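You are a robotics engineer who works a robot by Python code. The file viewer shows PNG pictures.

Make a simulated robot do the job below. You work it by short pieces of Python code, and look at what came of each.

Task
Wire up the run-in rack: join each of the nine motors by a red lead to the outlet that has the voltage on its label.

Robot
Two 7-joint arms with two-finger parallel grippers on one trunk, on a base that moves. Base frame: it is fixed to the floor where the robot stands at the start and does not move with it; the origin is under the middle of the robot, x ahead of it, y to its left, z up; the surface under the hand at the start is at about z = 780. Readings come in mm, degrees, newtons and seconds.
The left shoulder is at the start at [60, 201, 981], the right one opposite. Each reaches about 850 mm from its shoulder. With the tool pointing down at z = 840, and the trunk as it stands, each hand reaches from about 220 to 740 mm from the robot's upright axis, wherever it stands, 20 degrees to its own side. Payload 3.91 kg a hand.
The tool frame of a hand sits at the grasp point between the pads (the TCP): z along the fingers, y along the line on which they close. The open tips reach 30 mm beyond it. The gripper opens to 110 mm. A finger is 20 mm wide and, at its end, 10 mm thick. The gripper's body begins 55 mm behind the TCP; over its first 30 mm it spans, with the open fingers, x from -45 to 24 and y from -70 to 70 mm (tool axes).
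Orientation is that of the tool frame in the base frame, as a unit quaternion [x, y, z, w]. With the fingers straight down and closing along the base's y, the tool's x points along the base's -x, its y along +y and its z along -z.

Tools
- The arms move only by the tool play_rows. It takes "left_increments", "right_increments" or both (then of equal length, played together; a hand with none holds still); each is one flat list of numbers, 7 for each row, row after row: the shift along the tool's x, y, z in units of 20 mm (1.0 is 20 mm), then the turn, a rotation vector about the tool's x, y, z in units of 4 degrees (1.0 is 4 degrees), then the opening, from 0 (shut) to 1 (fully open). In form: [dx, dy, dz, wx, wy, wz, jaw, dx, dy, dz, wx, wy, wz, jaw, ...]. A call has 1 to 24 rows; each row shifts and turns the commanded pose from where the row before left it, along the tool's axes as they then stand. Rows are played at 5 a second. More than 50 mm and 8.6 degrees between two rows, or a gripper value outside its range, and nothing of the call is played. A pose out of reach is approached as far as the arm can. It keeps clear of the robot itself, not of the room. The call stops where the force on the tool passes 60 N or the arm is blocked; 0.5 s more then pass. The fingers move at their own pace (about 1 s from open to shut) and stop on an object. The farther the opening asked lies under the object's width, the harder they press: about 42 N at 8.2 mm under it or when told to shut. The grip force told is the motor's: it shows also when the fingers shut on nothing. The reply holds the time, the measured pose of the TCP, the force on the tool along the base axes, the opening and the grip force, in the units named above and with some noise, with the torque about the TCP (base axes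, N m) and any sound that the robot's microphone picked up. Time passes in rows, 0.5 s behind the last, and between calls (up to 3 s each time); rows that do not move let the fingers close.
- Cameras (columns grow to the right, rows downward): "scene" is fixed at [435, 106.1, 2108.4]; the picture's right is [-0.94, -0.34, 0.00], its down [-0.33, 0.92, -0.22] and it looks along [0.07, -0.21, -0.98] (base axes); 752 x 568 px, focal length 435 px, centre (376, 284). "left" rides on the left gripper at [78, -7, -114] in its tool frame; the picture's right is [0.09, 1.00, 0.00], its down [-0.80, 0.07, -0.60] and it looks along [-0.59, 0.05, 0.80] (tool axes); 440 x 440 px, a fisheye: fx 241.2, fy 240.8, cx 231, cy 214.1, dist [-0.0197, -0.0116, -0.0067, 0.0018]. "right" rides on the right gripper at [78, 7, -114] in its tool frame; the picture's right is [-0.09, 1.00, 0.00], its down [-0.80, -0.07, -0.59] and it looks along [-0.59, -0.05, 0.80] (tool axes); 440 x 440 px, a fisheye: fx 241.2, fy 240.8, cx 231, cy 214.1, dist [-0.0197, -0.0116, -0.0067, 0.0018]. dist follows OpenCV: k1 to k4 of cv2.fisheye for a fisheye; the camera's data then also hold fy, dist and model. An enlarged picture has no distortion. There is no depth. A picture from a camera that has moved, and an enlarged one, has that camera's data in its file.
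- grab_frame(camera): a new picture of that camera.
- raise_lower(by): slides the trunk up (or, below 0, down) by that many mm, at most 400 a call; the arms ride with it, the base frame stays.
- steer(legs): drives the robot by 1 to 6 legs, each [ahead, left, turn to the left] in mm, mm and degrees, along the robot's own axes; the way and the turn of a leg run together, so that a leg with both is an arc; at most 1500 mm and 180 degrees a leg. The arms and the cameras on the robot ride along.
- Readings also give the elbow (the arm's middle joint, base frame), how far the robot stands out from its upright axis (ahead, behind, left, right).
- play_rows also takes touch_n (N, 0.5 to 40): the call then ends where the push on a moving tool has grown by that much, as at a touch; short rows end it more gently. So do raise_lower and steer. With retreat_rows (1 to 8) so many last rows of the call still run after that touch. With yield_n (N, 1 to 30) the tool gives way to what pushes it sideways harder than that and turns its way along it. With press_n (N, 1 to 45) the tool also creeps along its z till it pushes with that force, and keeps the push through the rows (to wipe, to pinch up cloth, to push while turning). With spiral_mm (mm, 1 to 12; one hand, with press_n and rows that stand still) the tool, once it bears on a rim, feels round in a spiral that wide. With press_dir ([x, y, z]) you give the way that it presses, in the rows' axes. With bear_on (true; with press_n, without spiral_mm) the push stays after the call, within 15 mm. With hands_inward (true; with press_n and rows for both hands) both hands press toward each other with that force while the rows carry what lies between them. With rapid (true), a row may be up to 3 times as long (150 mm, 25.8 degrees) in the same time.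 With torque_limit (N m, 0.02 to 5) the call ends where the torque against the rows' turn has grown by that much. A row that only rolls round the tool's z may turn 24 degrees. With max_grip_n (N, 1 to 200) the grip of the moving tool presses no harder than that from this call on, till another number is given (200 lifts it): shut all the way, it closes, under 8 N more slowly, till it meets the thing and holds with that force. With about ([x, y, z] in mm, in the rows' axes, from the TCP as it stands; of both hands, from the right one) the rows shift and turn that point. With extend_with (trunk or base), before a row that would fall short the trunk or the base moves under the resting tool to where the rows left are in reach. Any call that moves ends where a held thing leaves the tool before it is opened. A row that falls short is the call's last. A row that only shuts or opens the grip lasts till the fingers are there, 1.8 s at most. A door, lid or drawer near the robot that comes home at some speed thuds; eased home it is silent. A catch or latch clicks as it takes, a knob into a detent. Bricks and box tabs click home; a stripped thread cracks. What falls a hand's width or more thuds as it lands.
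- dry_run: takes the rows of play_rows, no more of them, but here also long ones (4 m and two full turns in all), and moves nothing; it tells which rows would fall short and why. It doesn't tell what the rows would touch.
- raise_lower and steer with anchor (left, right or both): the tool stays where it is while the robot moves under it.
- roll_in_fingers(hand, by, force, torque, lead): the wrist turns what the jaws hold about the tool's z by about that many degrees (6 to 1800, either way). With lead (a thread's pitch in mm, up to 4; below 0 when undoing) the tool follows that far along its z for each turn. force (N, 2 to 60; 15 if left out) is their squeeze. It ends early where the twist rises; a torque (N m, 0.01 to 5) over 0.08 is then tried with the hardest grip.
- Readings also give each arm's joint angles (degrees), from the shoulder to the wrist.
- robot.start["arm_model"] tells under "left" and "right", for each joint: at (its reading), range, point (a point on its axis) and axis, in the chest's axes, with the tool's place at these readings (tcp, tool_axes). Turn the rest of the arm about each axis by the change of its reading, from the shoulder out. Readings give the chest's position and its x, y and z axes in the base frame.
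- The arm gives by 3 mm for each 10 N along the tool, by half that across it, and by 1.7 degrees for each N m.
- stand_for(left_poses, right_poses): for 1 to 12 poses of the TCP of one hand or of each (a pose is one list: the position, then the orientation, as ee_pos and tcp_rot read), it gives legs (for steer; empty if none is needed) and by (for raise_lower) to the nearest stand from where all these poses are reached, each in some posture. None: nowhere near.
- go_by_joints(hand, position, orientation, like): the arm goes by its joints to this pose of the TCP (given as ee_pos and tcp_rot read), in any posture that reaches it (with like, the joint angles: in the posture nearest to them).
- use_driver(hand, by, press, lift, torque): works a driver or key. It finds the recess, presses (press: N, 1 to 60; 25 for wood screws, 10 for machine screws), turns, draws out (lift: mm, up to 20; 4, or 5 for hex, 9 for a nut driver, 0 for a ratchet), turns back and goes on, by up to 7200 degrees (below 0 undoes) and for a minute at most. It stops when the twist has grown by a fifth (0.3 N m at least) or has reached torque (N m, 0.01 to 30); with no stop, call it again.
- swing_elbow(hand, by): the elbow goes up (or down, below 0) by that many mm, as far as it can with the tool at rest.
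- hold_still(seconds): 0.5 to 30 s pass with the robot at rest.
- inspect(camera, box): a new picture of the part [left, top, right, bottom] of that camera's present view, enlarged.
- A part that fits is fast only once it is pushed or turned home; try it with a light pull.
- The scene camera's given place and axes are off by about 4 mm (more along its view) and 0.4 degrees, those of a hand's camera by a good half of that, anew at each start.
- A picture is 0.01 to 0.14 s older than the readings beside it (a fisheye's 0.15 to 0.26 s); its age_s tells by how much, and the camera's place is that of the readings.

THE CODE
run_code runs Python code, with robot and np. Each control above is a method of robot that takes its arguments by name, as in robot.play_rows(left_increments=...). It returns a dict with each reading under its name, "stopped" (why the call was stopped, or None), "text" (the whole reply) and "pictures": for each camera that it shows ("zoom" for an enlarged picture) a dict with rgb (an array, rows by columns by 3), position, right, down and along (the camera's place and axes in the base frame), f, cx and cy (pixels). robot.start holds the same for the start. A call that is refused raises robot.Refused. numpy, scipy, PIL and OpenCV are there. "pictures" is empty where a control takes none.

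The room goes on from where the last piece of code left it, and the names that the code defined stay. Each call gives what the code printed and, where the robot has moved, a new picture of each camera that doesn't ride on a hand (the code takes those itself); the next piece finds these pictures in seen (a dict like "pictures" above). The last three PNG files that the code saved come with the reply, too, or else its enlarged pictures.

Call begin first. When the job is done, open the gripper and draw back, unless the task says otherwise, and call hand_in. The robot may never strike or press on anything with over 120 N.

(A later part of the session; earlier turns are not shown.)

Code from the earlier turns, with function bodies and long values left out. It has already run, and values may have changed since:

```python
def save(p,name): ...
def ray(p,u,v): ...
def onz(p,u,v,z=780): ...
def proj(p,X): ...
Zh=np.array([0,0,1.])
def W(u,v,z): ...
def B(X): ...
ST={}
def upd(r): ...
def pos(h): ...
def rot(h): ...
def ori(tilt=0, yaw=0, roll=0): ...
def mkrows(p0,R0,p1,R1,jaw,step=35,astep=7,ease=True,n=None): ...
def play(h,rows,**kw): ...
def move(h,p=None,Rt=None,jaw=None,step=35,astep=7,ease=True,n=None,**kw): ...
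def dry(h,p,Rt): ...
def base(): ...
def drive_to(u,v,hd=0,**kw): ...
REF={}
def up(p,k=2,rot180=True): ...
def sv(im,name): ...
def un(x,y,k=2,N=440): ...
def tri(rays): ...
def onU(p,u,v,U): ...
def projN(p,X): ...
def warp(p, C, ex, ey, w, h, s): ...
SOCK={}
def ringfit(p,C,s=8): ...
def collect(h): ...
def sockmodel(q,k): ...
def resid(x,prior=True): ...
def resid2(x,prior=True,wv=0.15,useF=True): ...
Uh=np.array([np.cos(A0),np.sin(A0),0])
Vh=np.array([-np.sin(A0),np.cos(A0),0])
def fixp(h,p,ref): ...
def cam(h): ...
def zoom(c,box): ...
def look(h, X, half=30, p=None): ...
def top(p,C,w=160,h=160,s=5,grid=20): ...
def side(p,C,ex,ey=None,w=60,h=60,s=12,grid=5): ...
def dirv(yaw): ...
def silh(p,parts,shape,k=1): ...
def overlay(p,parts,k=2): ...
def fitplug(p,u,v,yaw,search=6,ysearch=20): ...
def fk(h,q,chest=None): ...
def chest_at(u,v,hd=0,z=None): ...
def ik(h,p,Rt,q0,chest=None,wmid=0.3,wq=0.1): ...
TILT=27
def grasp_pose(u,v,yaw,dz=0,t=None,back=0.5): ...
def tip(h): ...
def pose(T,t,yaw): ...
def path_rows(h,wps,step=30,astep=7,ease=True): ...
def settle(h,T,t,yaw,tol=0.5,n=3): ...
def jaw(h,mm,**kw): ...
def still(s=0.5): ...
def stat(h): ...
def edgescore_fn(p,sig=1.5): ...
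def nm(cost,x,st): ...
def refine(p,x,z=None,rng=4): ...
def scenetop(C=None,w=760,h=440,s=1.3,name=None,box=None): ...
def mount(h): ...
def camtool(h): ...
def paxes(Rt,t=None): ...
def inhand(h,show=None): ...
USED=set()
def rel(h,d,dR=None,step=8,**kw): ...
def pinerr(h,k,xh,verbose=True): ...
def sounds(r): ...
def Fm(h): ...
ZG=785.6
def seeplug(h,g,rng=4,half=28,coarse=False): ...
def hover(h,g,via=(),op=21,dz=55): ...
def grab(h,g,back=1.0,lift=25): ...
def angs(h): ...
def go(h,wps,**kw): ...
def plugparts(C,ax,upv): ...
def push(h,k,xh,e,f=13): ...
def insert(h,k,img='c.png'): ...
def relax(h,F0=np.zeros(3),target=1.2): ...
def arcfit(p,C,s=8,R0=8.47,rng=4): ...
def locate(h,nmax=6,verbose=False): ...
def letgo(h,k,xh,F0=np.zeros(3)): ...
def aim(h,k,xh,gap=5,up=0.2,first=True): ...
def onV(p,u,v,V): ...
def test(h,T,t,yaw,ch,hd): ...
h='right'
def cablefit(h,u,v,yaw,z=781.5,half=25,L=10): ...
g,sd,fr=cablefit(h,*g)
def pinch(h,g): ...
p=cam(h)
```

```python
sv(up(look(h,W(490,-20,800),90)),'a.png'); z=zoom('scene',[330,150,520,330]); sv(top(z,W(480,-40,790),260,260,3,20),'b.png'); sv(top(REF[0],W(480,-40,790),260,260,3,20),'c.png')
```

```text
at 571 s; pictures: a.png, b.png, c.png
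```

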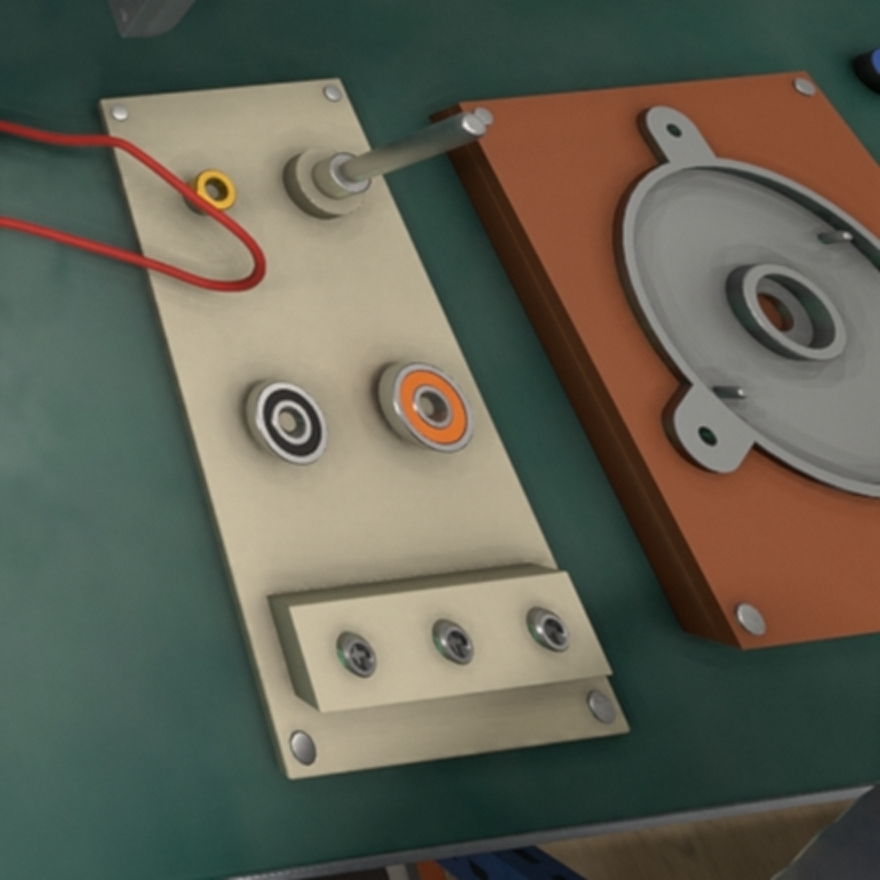

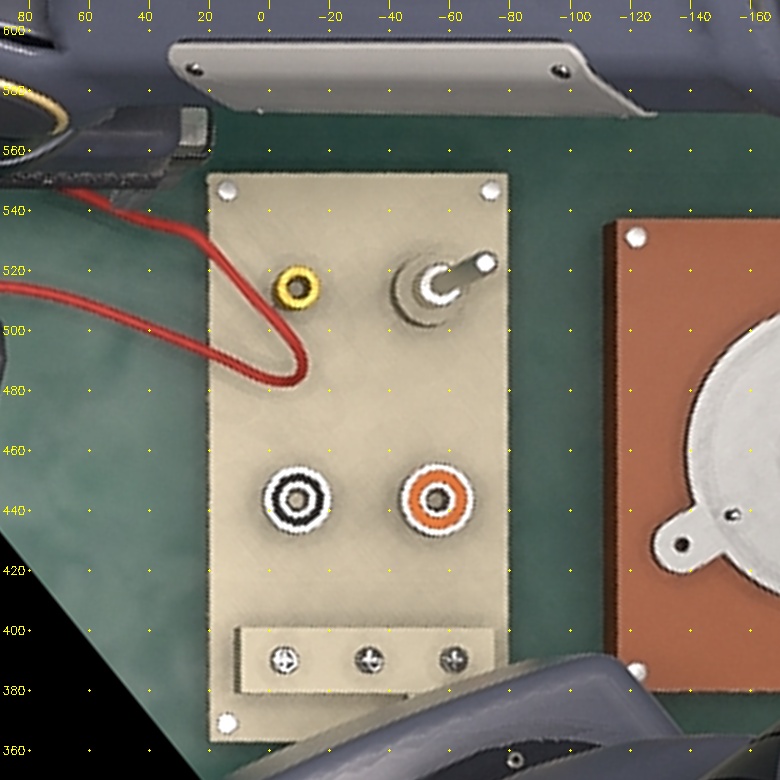

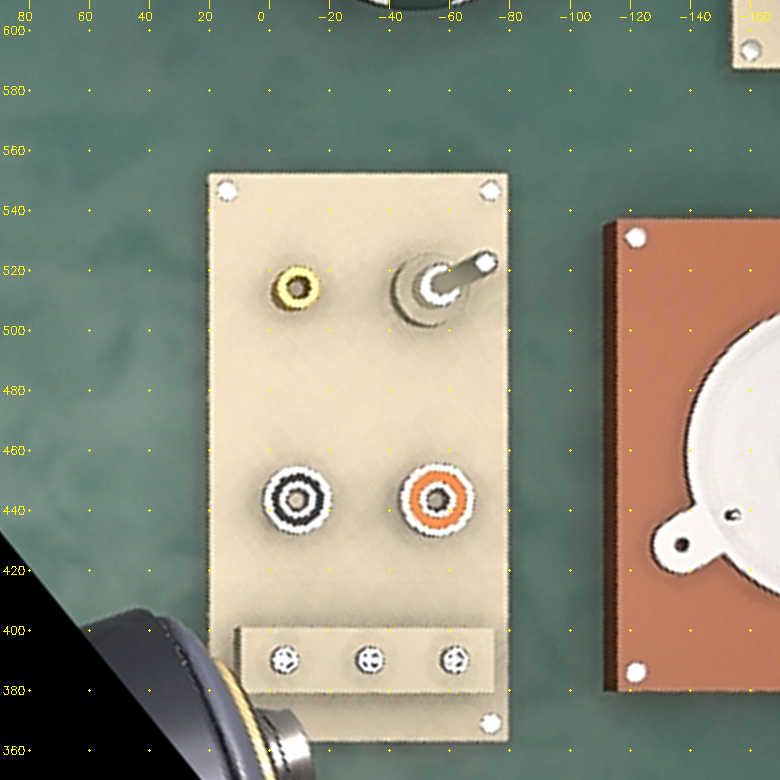

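```python
x,sc=seeplug(h,[565,158,113],coarse=True); print(x,sc)
g=hover(h,x,via=[(W(540,150,920),5,60)])
xh=grab(h,g,back=2.5,lift=25); sv(inhand.im,'b.png')
if xh is not None:
    go(h,[(W(540,130,900),20,105),(W(520,150,1030),15,70),(W(530,250,1020),20,20),(W(590,330,920),TILT,0),(W(635,342,850),TILT,0)],step=14,astep=6); still(); stat(h)
    sv(up(cam(h)),'a.png'); print(B(ST['right_elbow']),B(ST['left_elbow']),B(tip('left')))
```

```text
[564.5 159.6 114.6] 0.9284006803006083
hover fit [567.  158.8 113.2] 0.91
right tip [565.9 160.8 839.9] ang [ 27.3 114.2] F [ 0.1 -0.1  1.4] open 21.1 grip 0.0 q [46.4, 51.8, 38.8, 119.7, -64.0, 23.4, -35.9]
 low fit [566.8 160.9 113.4] 0.81 [-0.3  2.4  0. ]
STOPPED: stopped in row 9 (right hand): the force on the tool changed by as much as was asked; the commanded pose now lies on the row's line, as far along as the tool got
right tip [566.1 158.9 785. ] ang [ 27.  113.8] F [-0.4  0.4 -0.9] open 21.1 grip 0.1 q [42.3, 58.4, 28.8, 116.2, -73.3, 16.3, -30.4]
 down fit [565.9 162.1 113.4] 0.82 [0.3 0.8 0. ] 785.8500317243
right tip [566.7 160.5 784.7] ang [ 26.9 113.3] F [-0.2  0.2  1.1] open 10.8 grip 41.9 q [41.9, 58.4, 28.5, 116.0, -73.3, 16.1, -29.7]
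 in hand [-1.1 -0.3] 0.87
right tip [634.3 344.  850.2] ang [27.   0.5] F [-0.7 -0.1 -1. ] open 10.8 grip 42.3 q [-12.8, 66.6, 13.4, 84.9, -79.7, 53.9, 117.9]
[ 550.4  111.1 1276.2] [   8.6  336.4 1439.2] [ 327.2  478.8 1248. ]
at 596 s; pictures: scene, b.png, a.png
```

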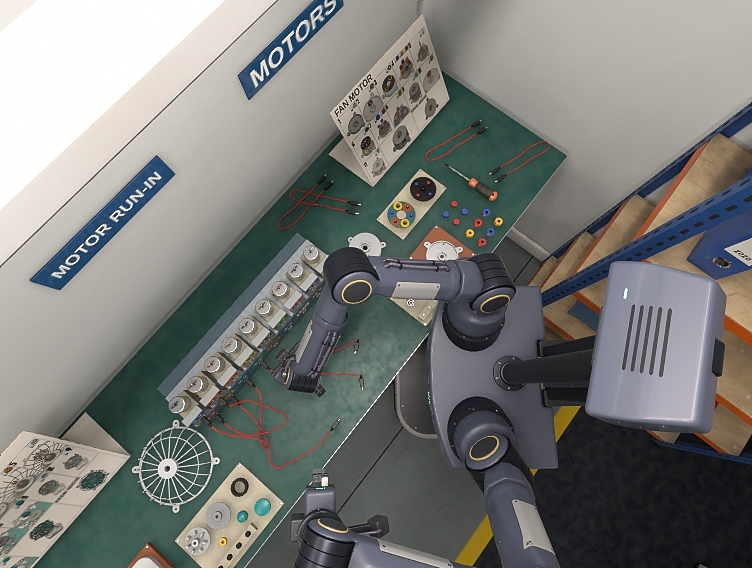

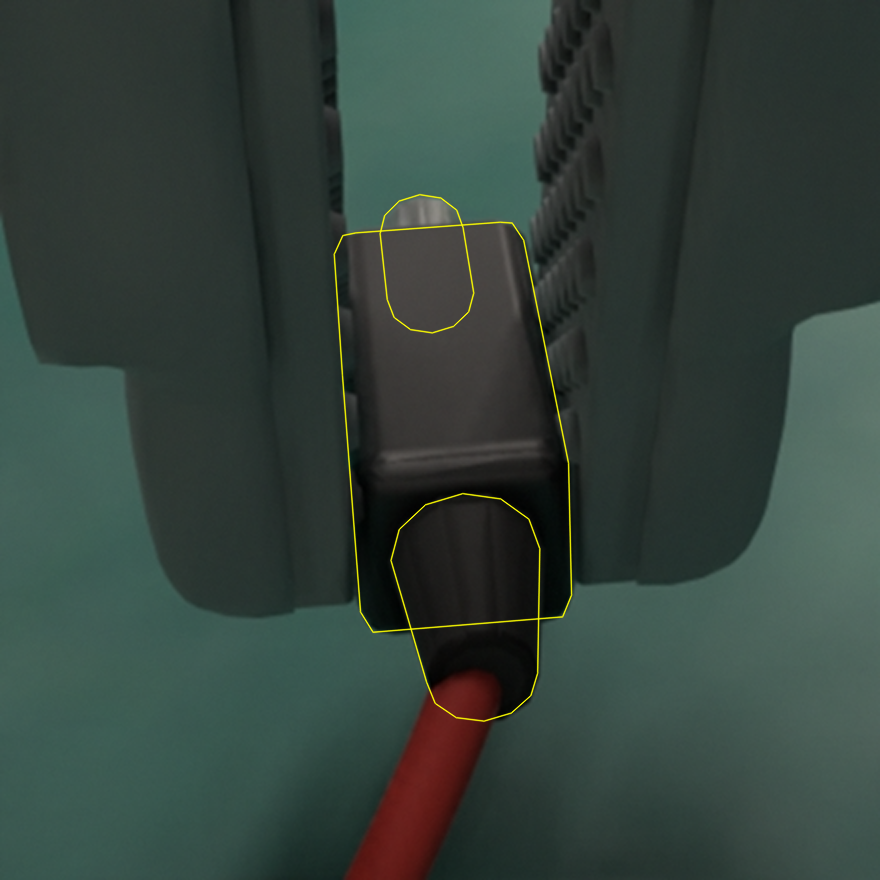

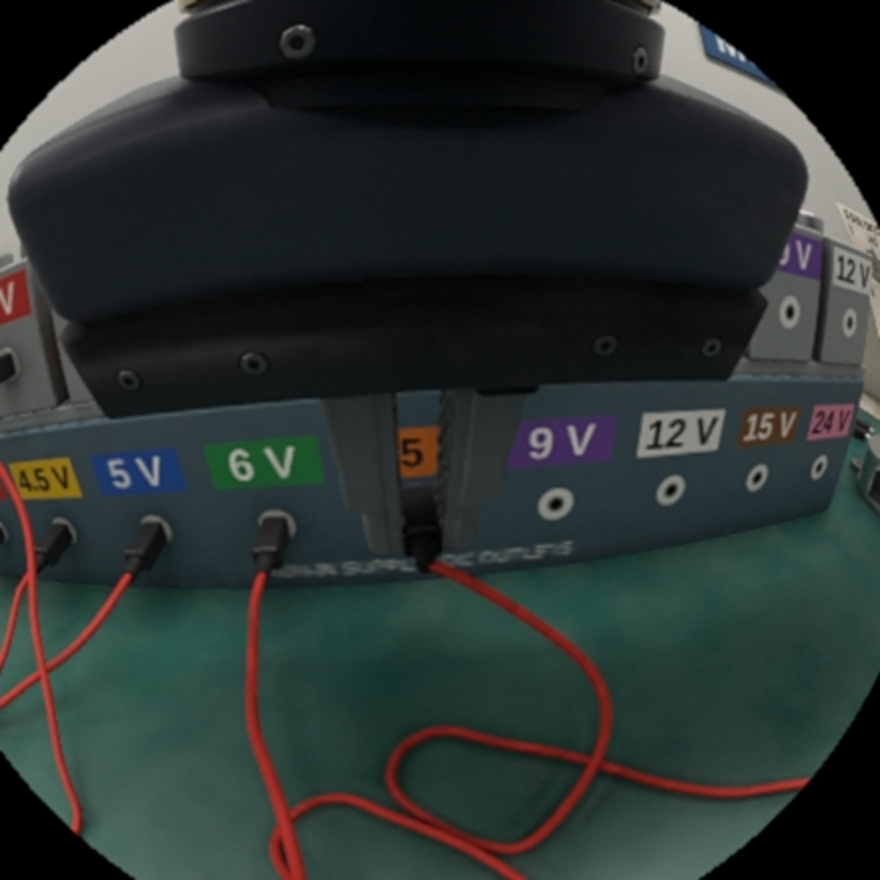

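```python
np.set_printoptions(precision=2)
locate(h,verbose=True)
ok=insert(h,'o4')
if ok:
    go(h,[(W(600,320,930),20,0),(W(540,260,960),-5,0)],jaw=1); still(); p=cam(h); sv(top(p,W(520,260,783),420,340,2.2),'b.png')
```

```text
locate [('o3', 37), ('o5', 73), ('o2', 40), ('o6', 43), ('o1', 41)] [ 1.09  0.99 -2.24] [-0.03  0.05  0.07] res [0.04 0.05 0.02 0.08 0.04]
 in hand [-1.24 -0.29] 0.9
  aim [-5.71 -1.03  0.88] 4 0.25
  aim [-5.05 -0.99 -0.17] 6 0.18
  aim [-5.28 -0.12  0.26] 5 0.26
right tip [656.49 343.28 817.4 ] ang [27.13 -0.01] F [-0.92  0.21 -0.2 ] open 10.8 grip 41.7 q [-11.2, 70.9, 11.2, 80.7, -81.1, 51.7, 117.0]
numpy/_core/_methods.py:222: RuntimeWarning: Degrees of freedom <= 0 for slice
  ret = _var(a, axis=axis, dtype=dtype, out=out, ddof=ddof,
numpy/_core/_methods.py:180: RuntimeWarning: invalid value encountered in divide
  arrmean = um.true_divide(arrmean, div, out=arrmean,
numpy/_core/_methods.py:214: RuntimeWarning: invalid value encountered in scalar divide
  ret = ret.dtype.type(ret / rcount)
  push ['heard: snap'] F [-11.42  -2.03  -1.72] pin [ 8.71 -0.18  0.34]
  pull [ 2.3   2.49 -1.5 ] pin [9.53 0.19 0.03]
at 617 s; pictures: scene, c.png, b.png
```

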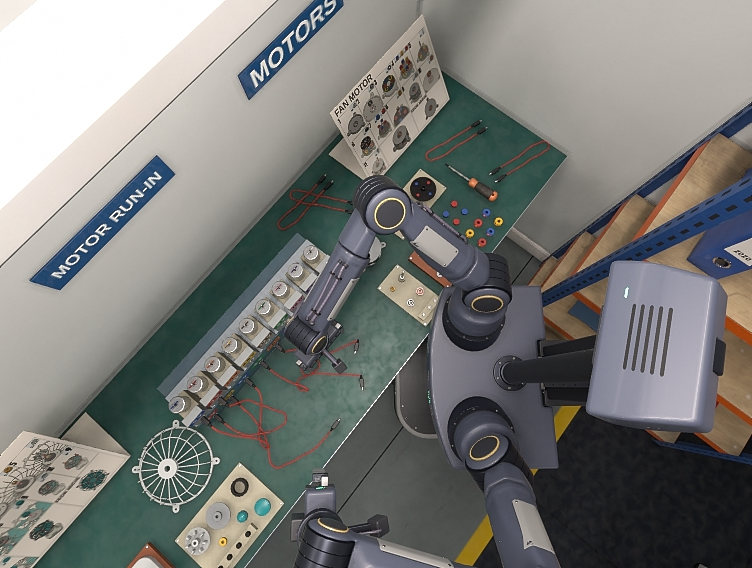

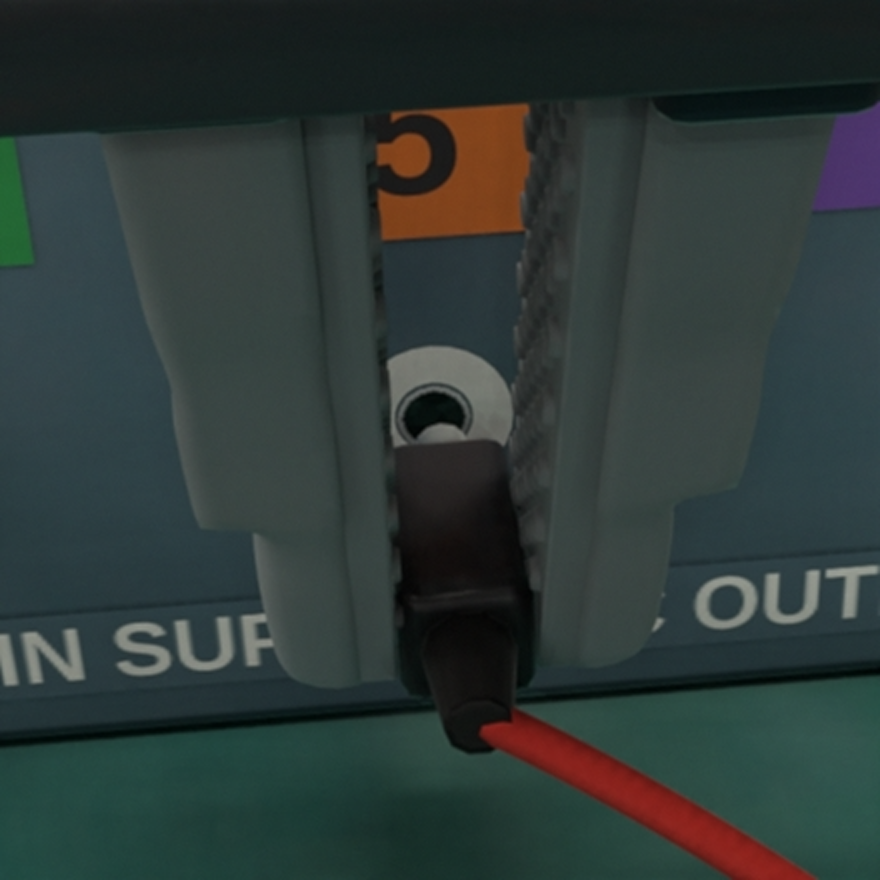

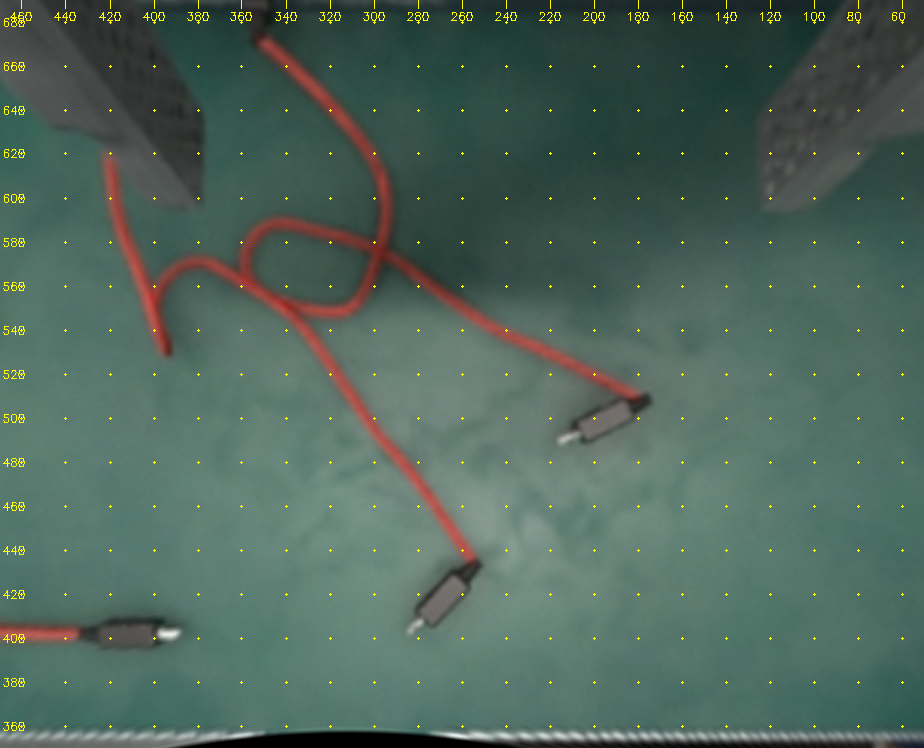

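```python
import warnings; warnings.filterwarnings('ignore')
def grab2(h,g,back,ahead=13,lift=25):
    go(h,[(W(g[0],g[1],ZG+18)+ahead*dirv(g[2]),TILT,g[2])],step=12); still()
    x,sc=seeplug(h,g); T,Rt=camtool(h); d=W(x[0],x[1],0)+ahead*dirv(x[2])-T; d[2]=0; print(' low fit',x,round(sc,2),B(d))
    if sc<0.7 or np.linalg.norm(d)>6 or abs(x[2]-g[2])>6: print('doubt'); return None
    rel(h,d); r=rel(h,-12*Zh,step=4,touch_n=4)
    if r['stopped']: stat(h); print('early touch'); return None
    r=rel(h,-12*Zh,step=1,touch_n=2); still(); stat(h)
    if not r['stopped'] or tip(h)[2]>787.5: print('odd touch'); return None
    rel(h,-(ahead+back)*dirv(g[2])+0.3*Zh,step=2); still()
    x,sc=seeplug(h,x,rng=6); T,Rt=camtool(h); d=W(x[0],x[1],0)-back*dirv(x[2])-T; d[2]=0; print(' down fit',x,round(sc,2),B(d),T[2]); return x,d
def close(h,d=np.zeros(3),lift=25):
    if np.linalg.norm(d)>0.8: rel(h,d,step=2)
    jaw(h,0); still(); stat(h)
    if not 9.5<ST[h+'_opening']<12: print('odd width'); return None
    rel(h,lift*Zh,step=10); still(); xh,sc=inhand(h); print(' in hand',xh,round(sc,2)); return xh
x,sc=seeplug(h,[499,195,113],coarse=True); print(x,sc)
g=hover(h,x,via=[(W(510,200,920),5,60)]); sv(seeplug.im,'a.png')
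o=grab2(h,g,2.5); sv(seeplug.im,'b.png')
```

```text
[499.82 197.04 114.31] 0.9511182514143134
hover fit [500.69 196.7  115.79] 0.89
right tip [500.2  196.48 839.2 ] ang [ 27.13 114.33] F [-0.03  0.09  0.3 ] open 21.6 grip 0.1 q [30.1, 52.3, 30.5, 125.7, -88.7, 16.1, 0.7]
 low fit [500.93 196.63 114.77] 0.85 [ 1.63 -1.27  0.  ]
STOPPED: stopped in row 8 (right hand): the force on the tool changed by as much as was asked; the commanded pose now lies on the row's line, as far along as the tool got
right tip [495.37 208.13 785.06] ang [ 26.95 115.91] F [-0.44  0.06  0.6 ] open 21.6 grip 0.4 q [30.0, 63.4, 27.9, 120.7, -108.0, 17.9, 13.3]
 down fit [500.51 194.92 114.04] 0.85 [-1.9 -0.9  0. ] 784.8060308555704
at 631 s; pictures: scene, a.png, b.png
```

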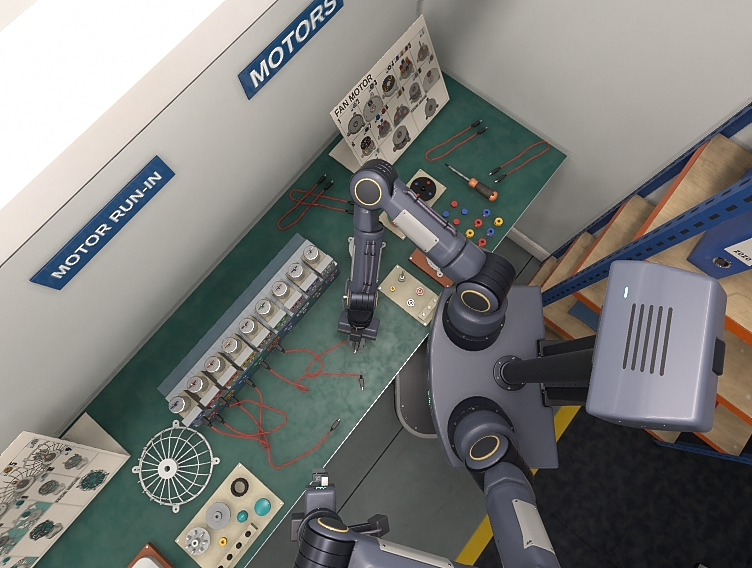

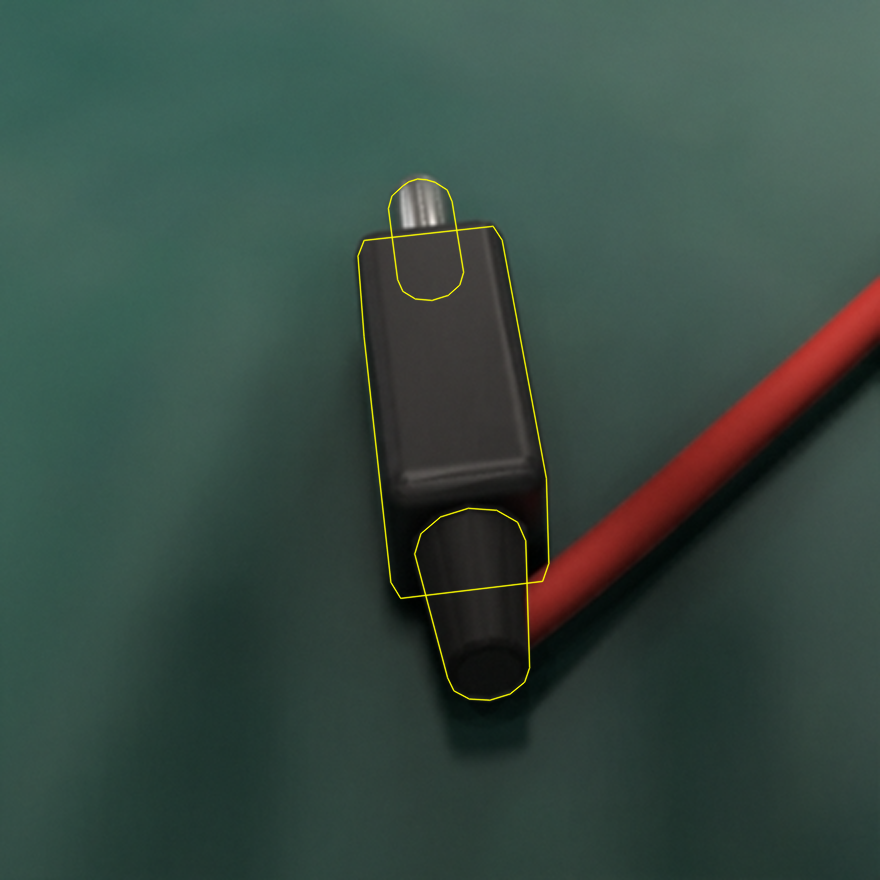

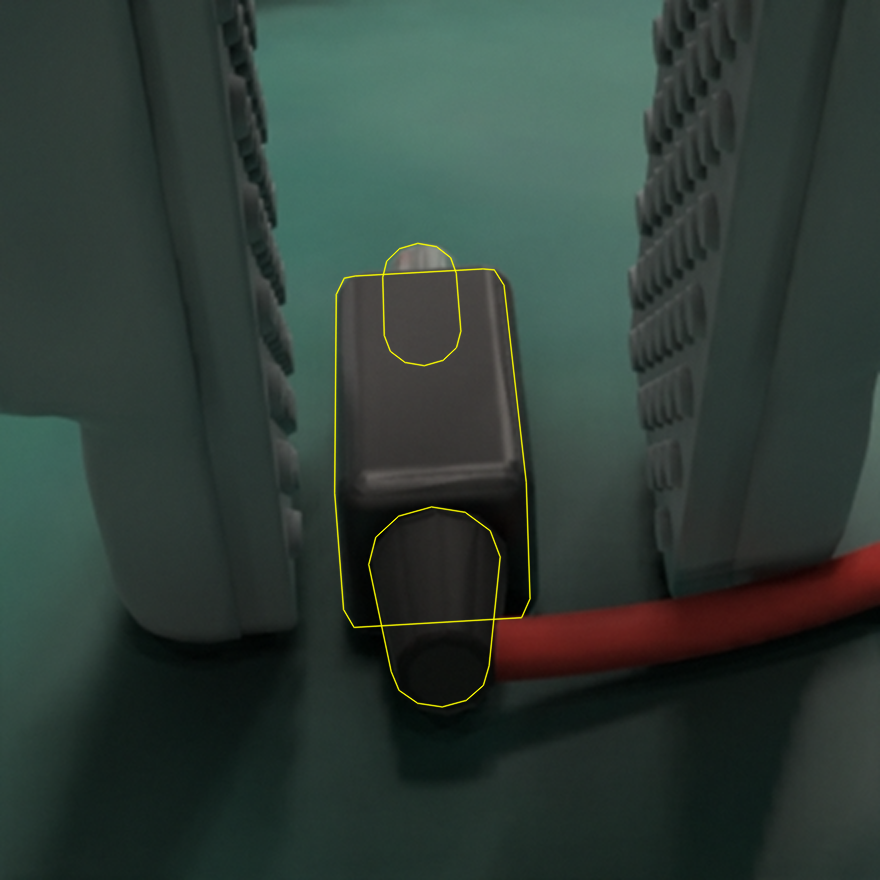

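```python
xh=close(h,o[1]); sv(inhand.im,'b.png')
go('left',[(W(220,560,1230),10,40)])
if xh is not None:
    go(h,[(W(470,230,900),20,90),(W(470,330,1020),20,40),(W(560,440,980),TILT,0),(W(632,470,920),TILT,0)],step=14,astep=6); still(); stat(h)
    sv(up(cam(h)),'a.png'); print(B(ST['right_elbow']),ST['chest position'])
    ok=insert(h,'m2')
    if ok: go(h,[(W(590,440,1000),20,0),(W(520,300,1020),0,0)],jaw=1); still()
```

```text
right tip [499.39 193.67 785.32] ang [ 26.79 115.91] F [ 0.19 -0.25  0.4 ] open 10.6 grip 41.8 q [31.7, 61.8, 26.8, 122.0, -107.9, 16.4, 11.5]
 in hand [-2.1  -0.33] 0.9
right tip [631.91 469.66 920.89] ang [27.09  0.26] F [ 0.07 -0.19  0.3 ] open 10.8 grip 42.1 q [-18.4, 79.7, 29.3, 48.3, -77.6, 74.9, 97.5]
[ 518.72  166.82 1219.9 ] [156.3, -28.0, 1128.4]
 in hand [-4.9  -0.22] 0.79
  aim [-4.48  0.08  0.69] 6 0.43
  aim [-4.72  0.42 -0.47] 6 0.3
  aim [-4.58  0.29 -0.44] 6 0.29
right tip [660.23 469.58 913.83] ang [26.85  0.16] F [0.32 0.   0.5 ] open 10.8 grip 41.4 q [-16.9, 81.4, 28.8, 43.7, -77.1, 73.6, 93.1]
STOPPED: stopped in row 14 (right hand): the force on the tool changed by as much as was asked; the commanded pose now lies on the row's line, as far along as the tool got
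  push [] F [2.39 0.51 3.13] pin [3.93 0.18 1.92]
not in
at 654 s; pictures: scene, b.png, a.png, c.png
```

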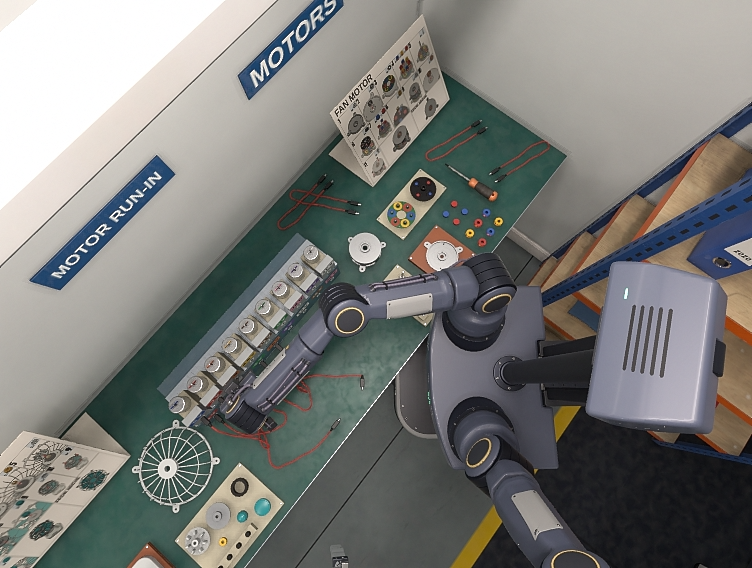

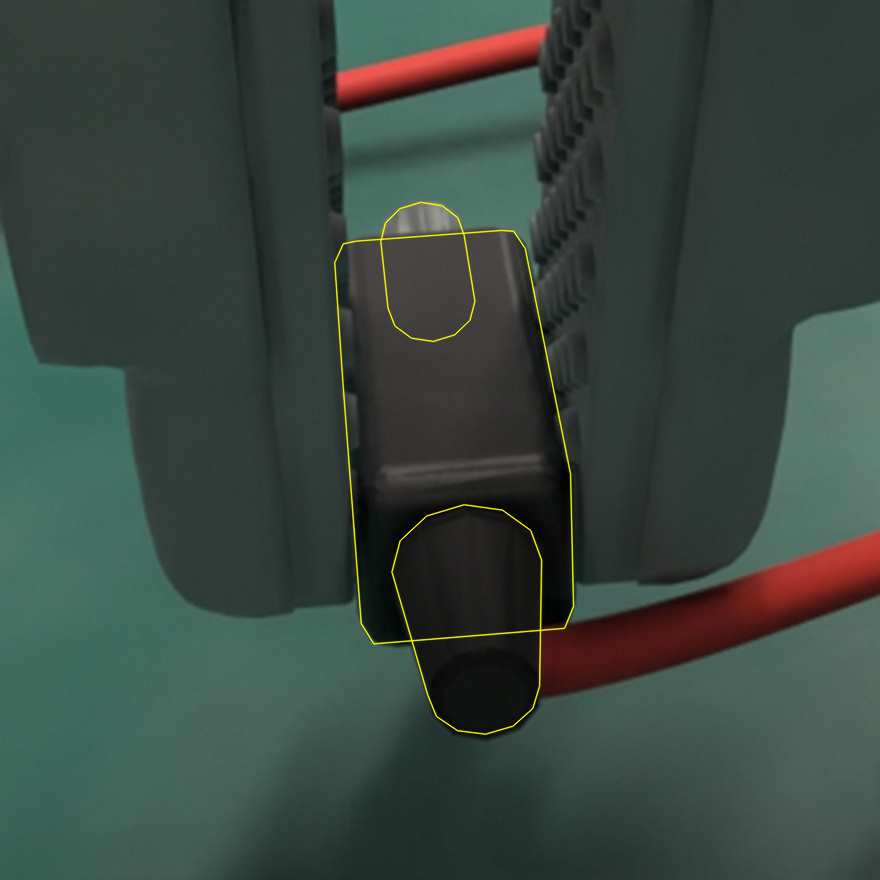

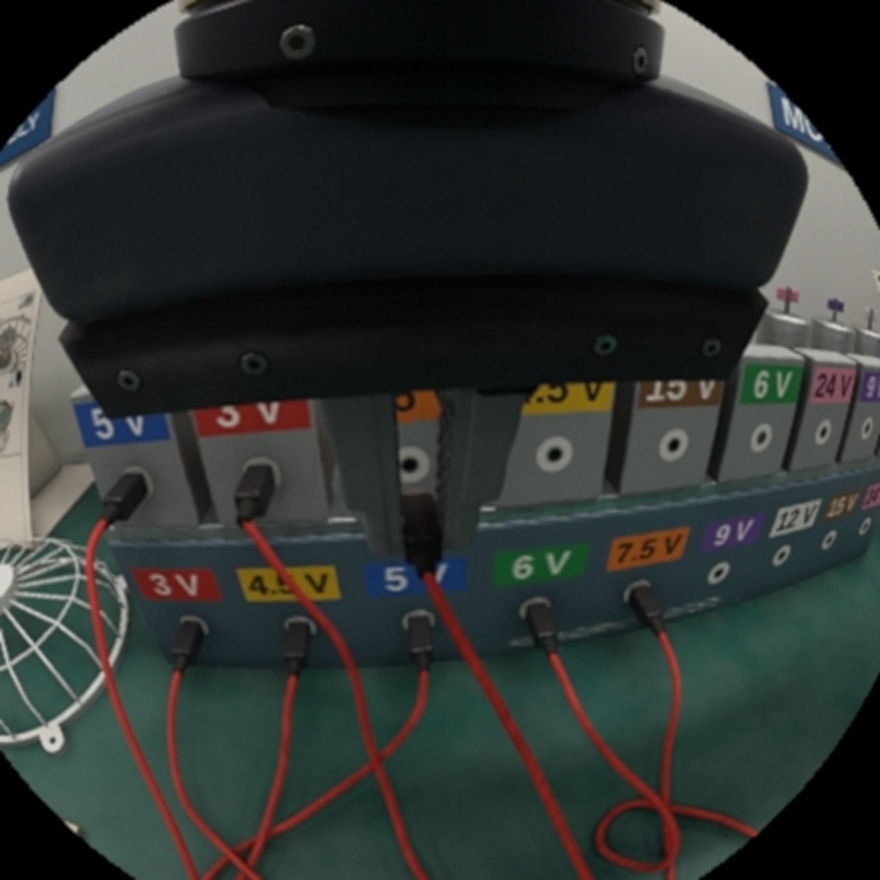

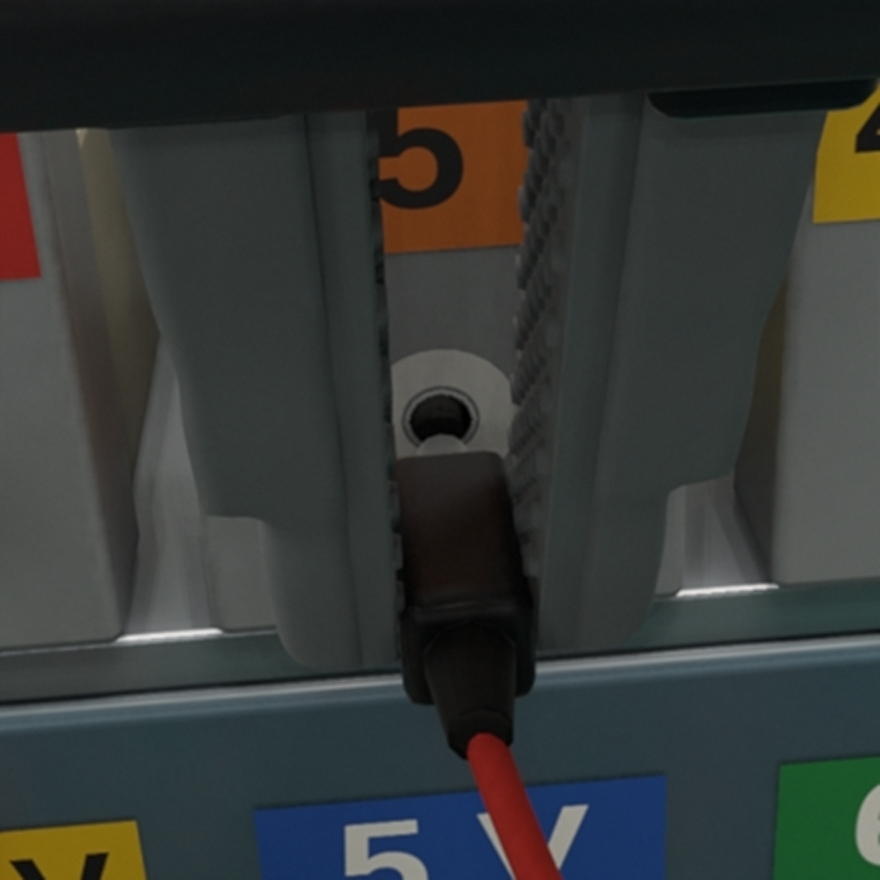

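```python
print(inhand(h,'a.png'),Fm(h))
go('left',[(W(380,680,1100),30,0),(W(560,700,1000),55,-80)],jaw=1); still(); stat('left')
zs=look('left',SOCK['m2']-15*Uh,35); sv(side(zs,SOCK['m2'],-Uh,w=70),'b.png'); sv(up(cam('left')),'c.png')
```

```text
(array([-4.8, -0.1]), np.float64(0.7985809081616184)) [1.86 1.19 3.92]
  miss left 100.8 mm 39.9 deg at [ 472.88  692.14 1050.07] (43.300560107592275, -41.8288743997985)
left tip [ 472.87  692.26 1050.16] ang [ 43.29 -41.68] F [ 0.09  0.03 -0.3 ] open 109.4 grip 0.1 q [21.3, 73.1, 46.3, 2.5, -21.2, 105.6, -95.6]
at 659 s; pictures: scene, a.png, b.png, c.png
```

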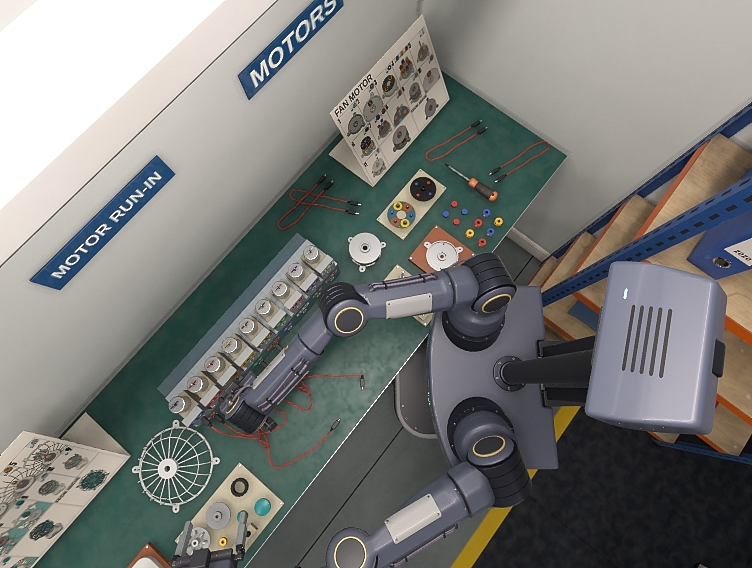

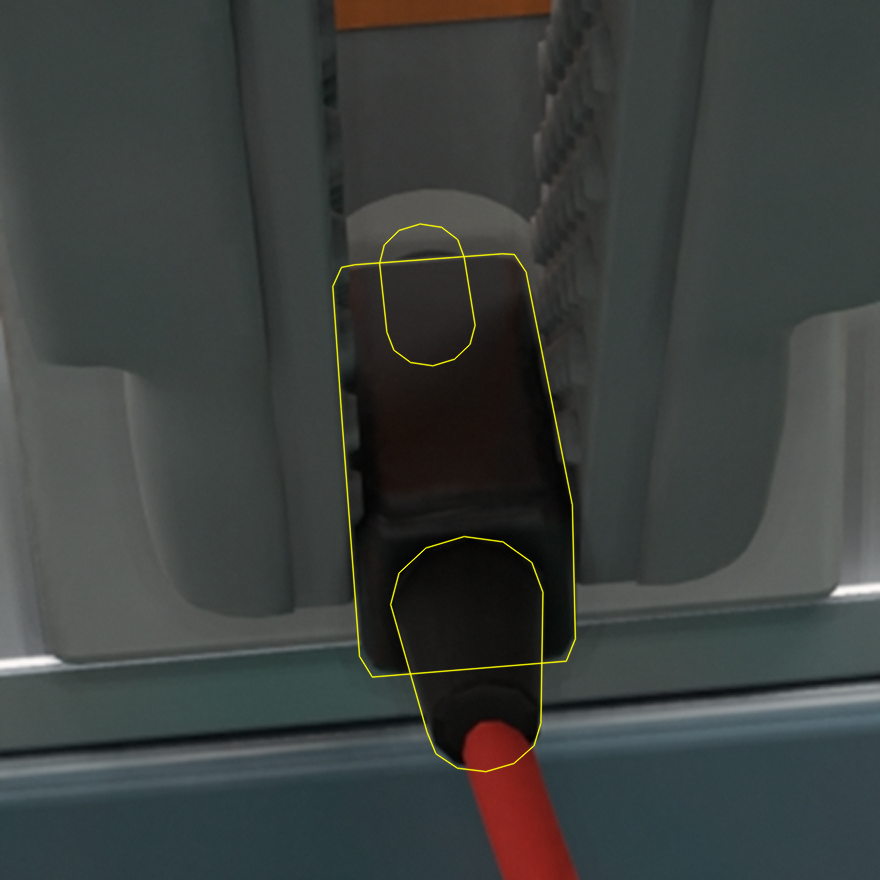

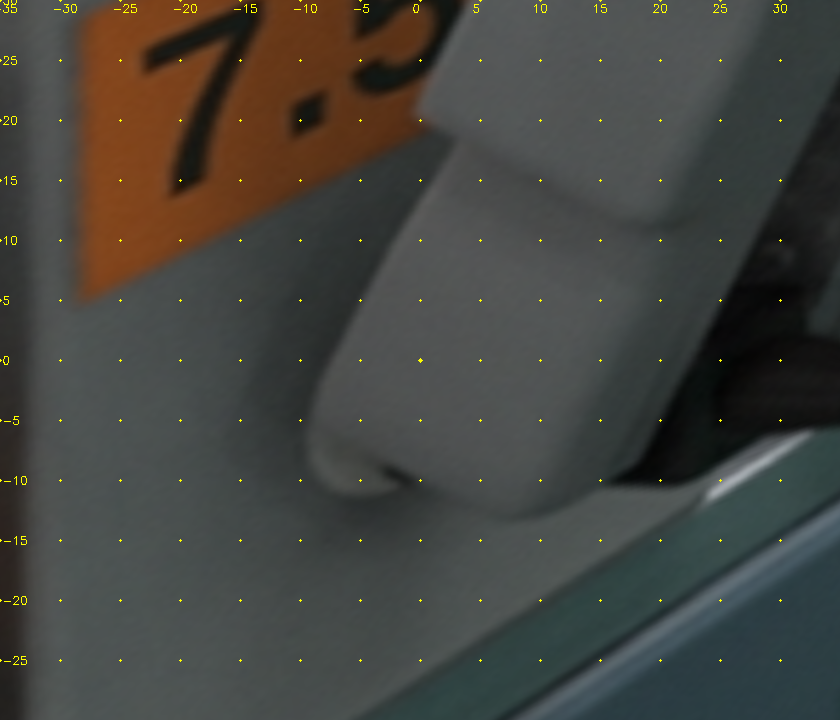

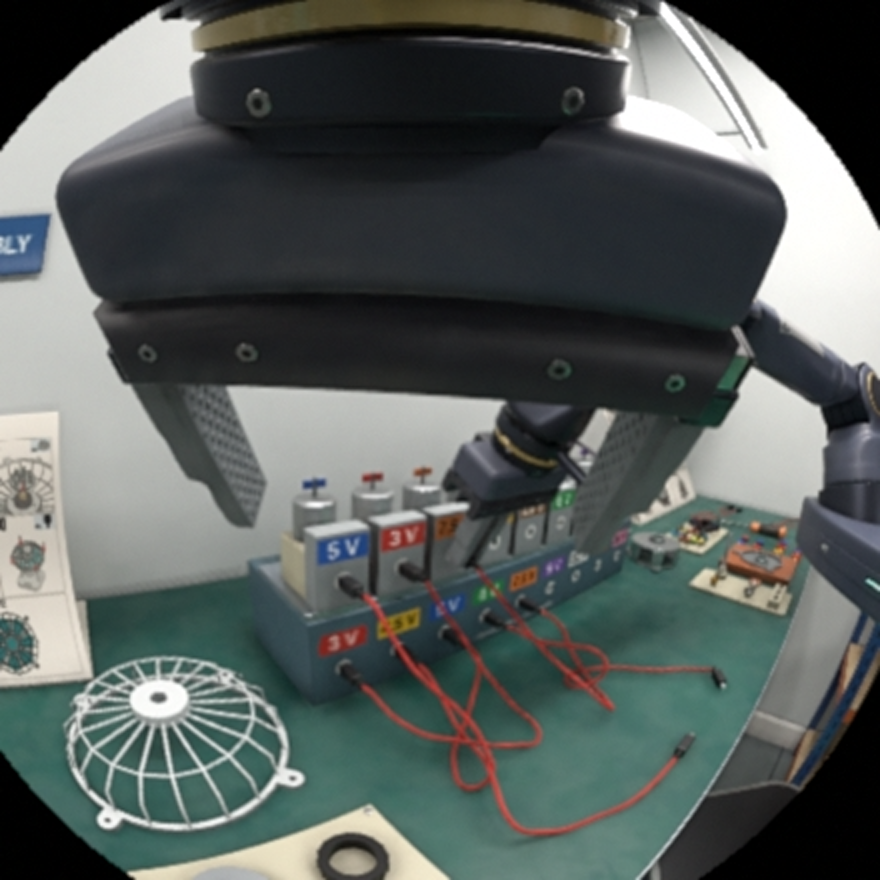

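```python
xh=inhand(h)[0]
rel(h,0.8*Zh+0.2*Vh); print(Fm(h))
for i in range(12):
    r=rel(h,Uh*0.9,step=1); F=Fm(h); print(i,F,sounds(r))
    if sounds(r) or F[0]<-14: break
    if abs(F[2])>2 or abs(F[1])>2: rel(h,Zh*np.clip(F[2]*0.12,-.5,.5)+Vh*np.clip(F[1]*0.12,-.5,.5))
print(inhand(h,'a.png'),pinerr(h,'m2',xh,True)[0])
```

```text
[1.42 1.48 2.64]
0 [1.51 1.34 2.63] []
1 [-0.01 -0.42  3.06] []
2 [-1.65 -2.31  1.53] []
3 [-2.25 -0.93  1.47] []
4 [-4.85 -1.14  1.21] []
5 [-7.25 -1.27  1.03] []
6 [-7.49 -1.16  1.39] []
7 [-7.71 -1.31  2.96] ['heard: snap']
   locate [('o2', 30), ('o3', 38), ('o0', 37), ('o4', 38)] [ 1.9  -0.89 -1.43] [-0.02 -0.03  0.03] res [0.1  0.05 0.02 0.04]
(array([-4.72, -0.04]), np.float64(0.7886804460099911)) [5.38 0.3  1.87]
at 668 s; pictures: scene, a.png
```

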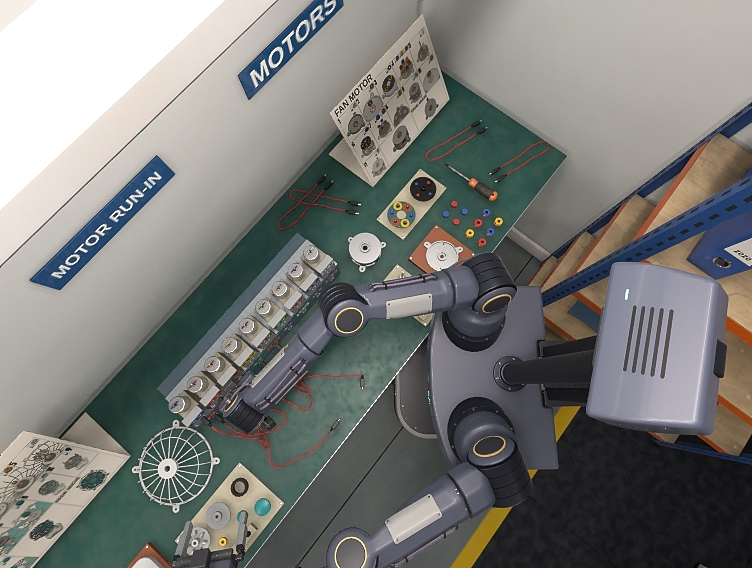

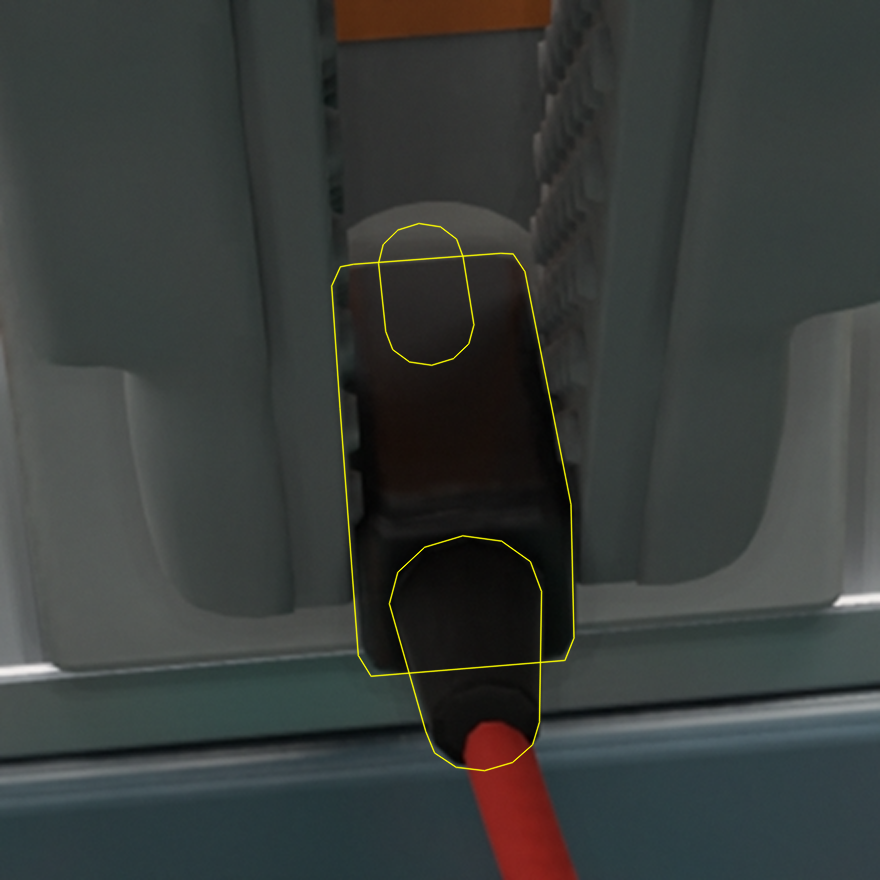

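```python
for i in range(4):
    r=rel(h,Uh*0.9,step=1); F=Fm(h); print(i,F,sounds(r))
    if F[0]<-12: break
print(pinerr(h,'m2',xh,False)[0]); print(relax(h),pinerr(h,'m2',xh,False)[0])
jaw(h,22); still(); rel(h,-rot(h).apply([0,0,35]),step=10); USED.add('m2')
go(h,[(W(590,440,1000),20,0),(W(560,330,1000),30,30)],jaw=1); still()
def seated(h,k,p=None):
    # how far the plug's body stands off the face (0 = flush), fitted on its outline
    p=p or cam(h); z=look(h,SOCK[k]-13*Uh,28,p); f=arcfit(z,SOCK[k]); C=f[0] if f else SOCK[k]
    mk=lambda x:plugparts(C-Uh*(13+x[0]),Uh,Zh*np.cos(x[1]/57.3)+Vh*np.sin(x[1]/57.3))[:2]
    sc=edgescore_fn(z,2.0); x=max(([a,b] for a in np.arange(-3,9,.5) for b in(-6,0,6)),key=lambda x:sc(mk(x))); sc=edgescore_fn(z,1.2); x,v=nm(lambda x:-sc(mk(x)),x,[.3,2])
    seated.im=overlay(z,mk(x),1)[::-1,::-1]; return round(x[0],2),round(x[1],1),round(-v,2),bool(f)
ims=[]
for k in('m2','m1','o3','o4'): print(k,seated(h,k)); ims.append(seated.im)
sv(np.vstack([np.hstack(ims[:2]),np.hstack(ims[2:])]),'a.png')
```

```text
0 [-8.36 -2.71  0.95] []
1 [-9.03 -3.63  2.89] []
2 [-9.4  -3.47  3.18] []
3 [-11.88  -3.73   3.33] []
[6.53 0.42 1.91]
[ 1.84  0.54 -2.67] [6.6  0.28 1.91]
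m2 (np.float64(-0.75), np.float64(-4.4), np.float64(0.97), False)
m1 (np.float64(-2.18), np.float64(-12.1), np.float64(0.73), False)
o3 (np.float64(-0.05), np.float64(5.6), np.float64(0.86), True)
o4 (np.float64(-3.09), np.float64(6.1), np.float64(0.81), True)
at 685 s; pictures: scene, a.png
```

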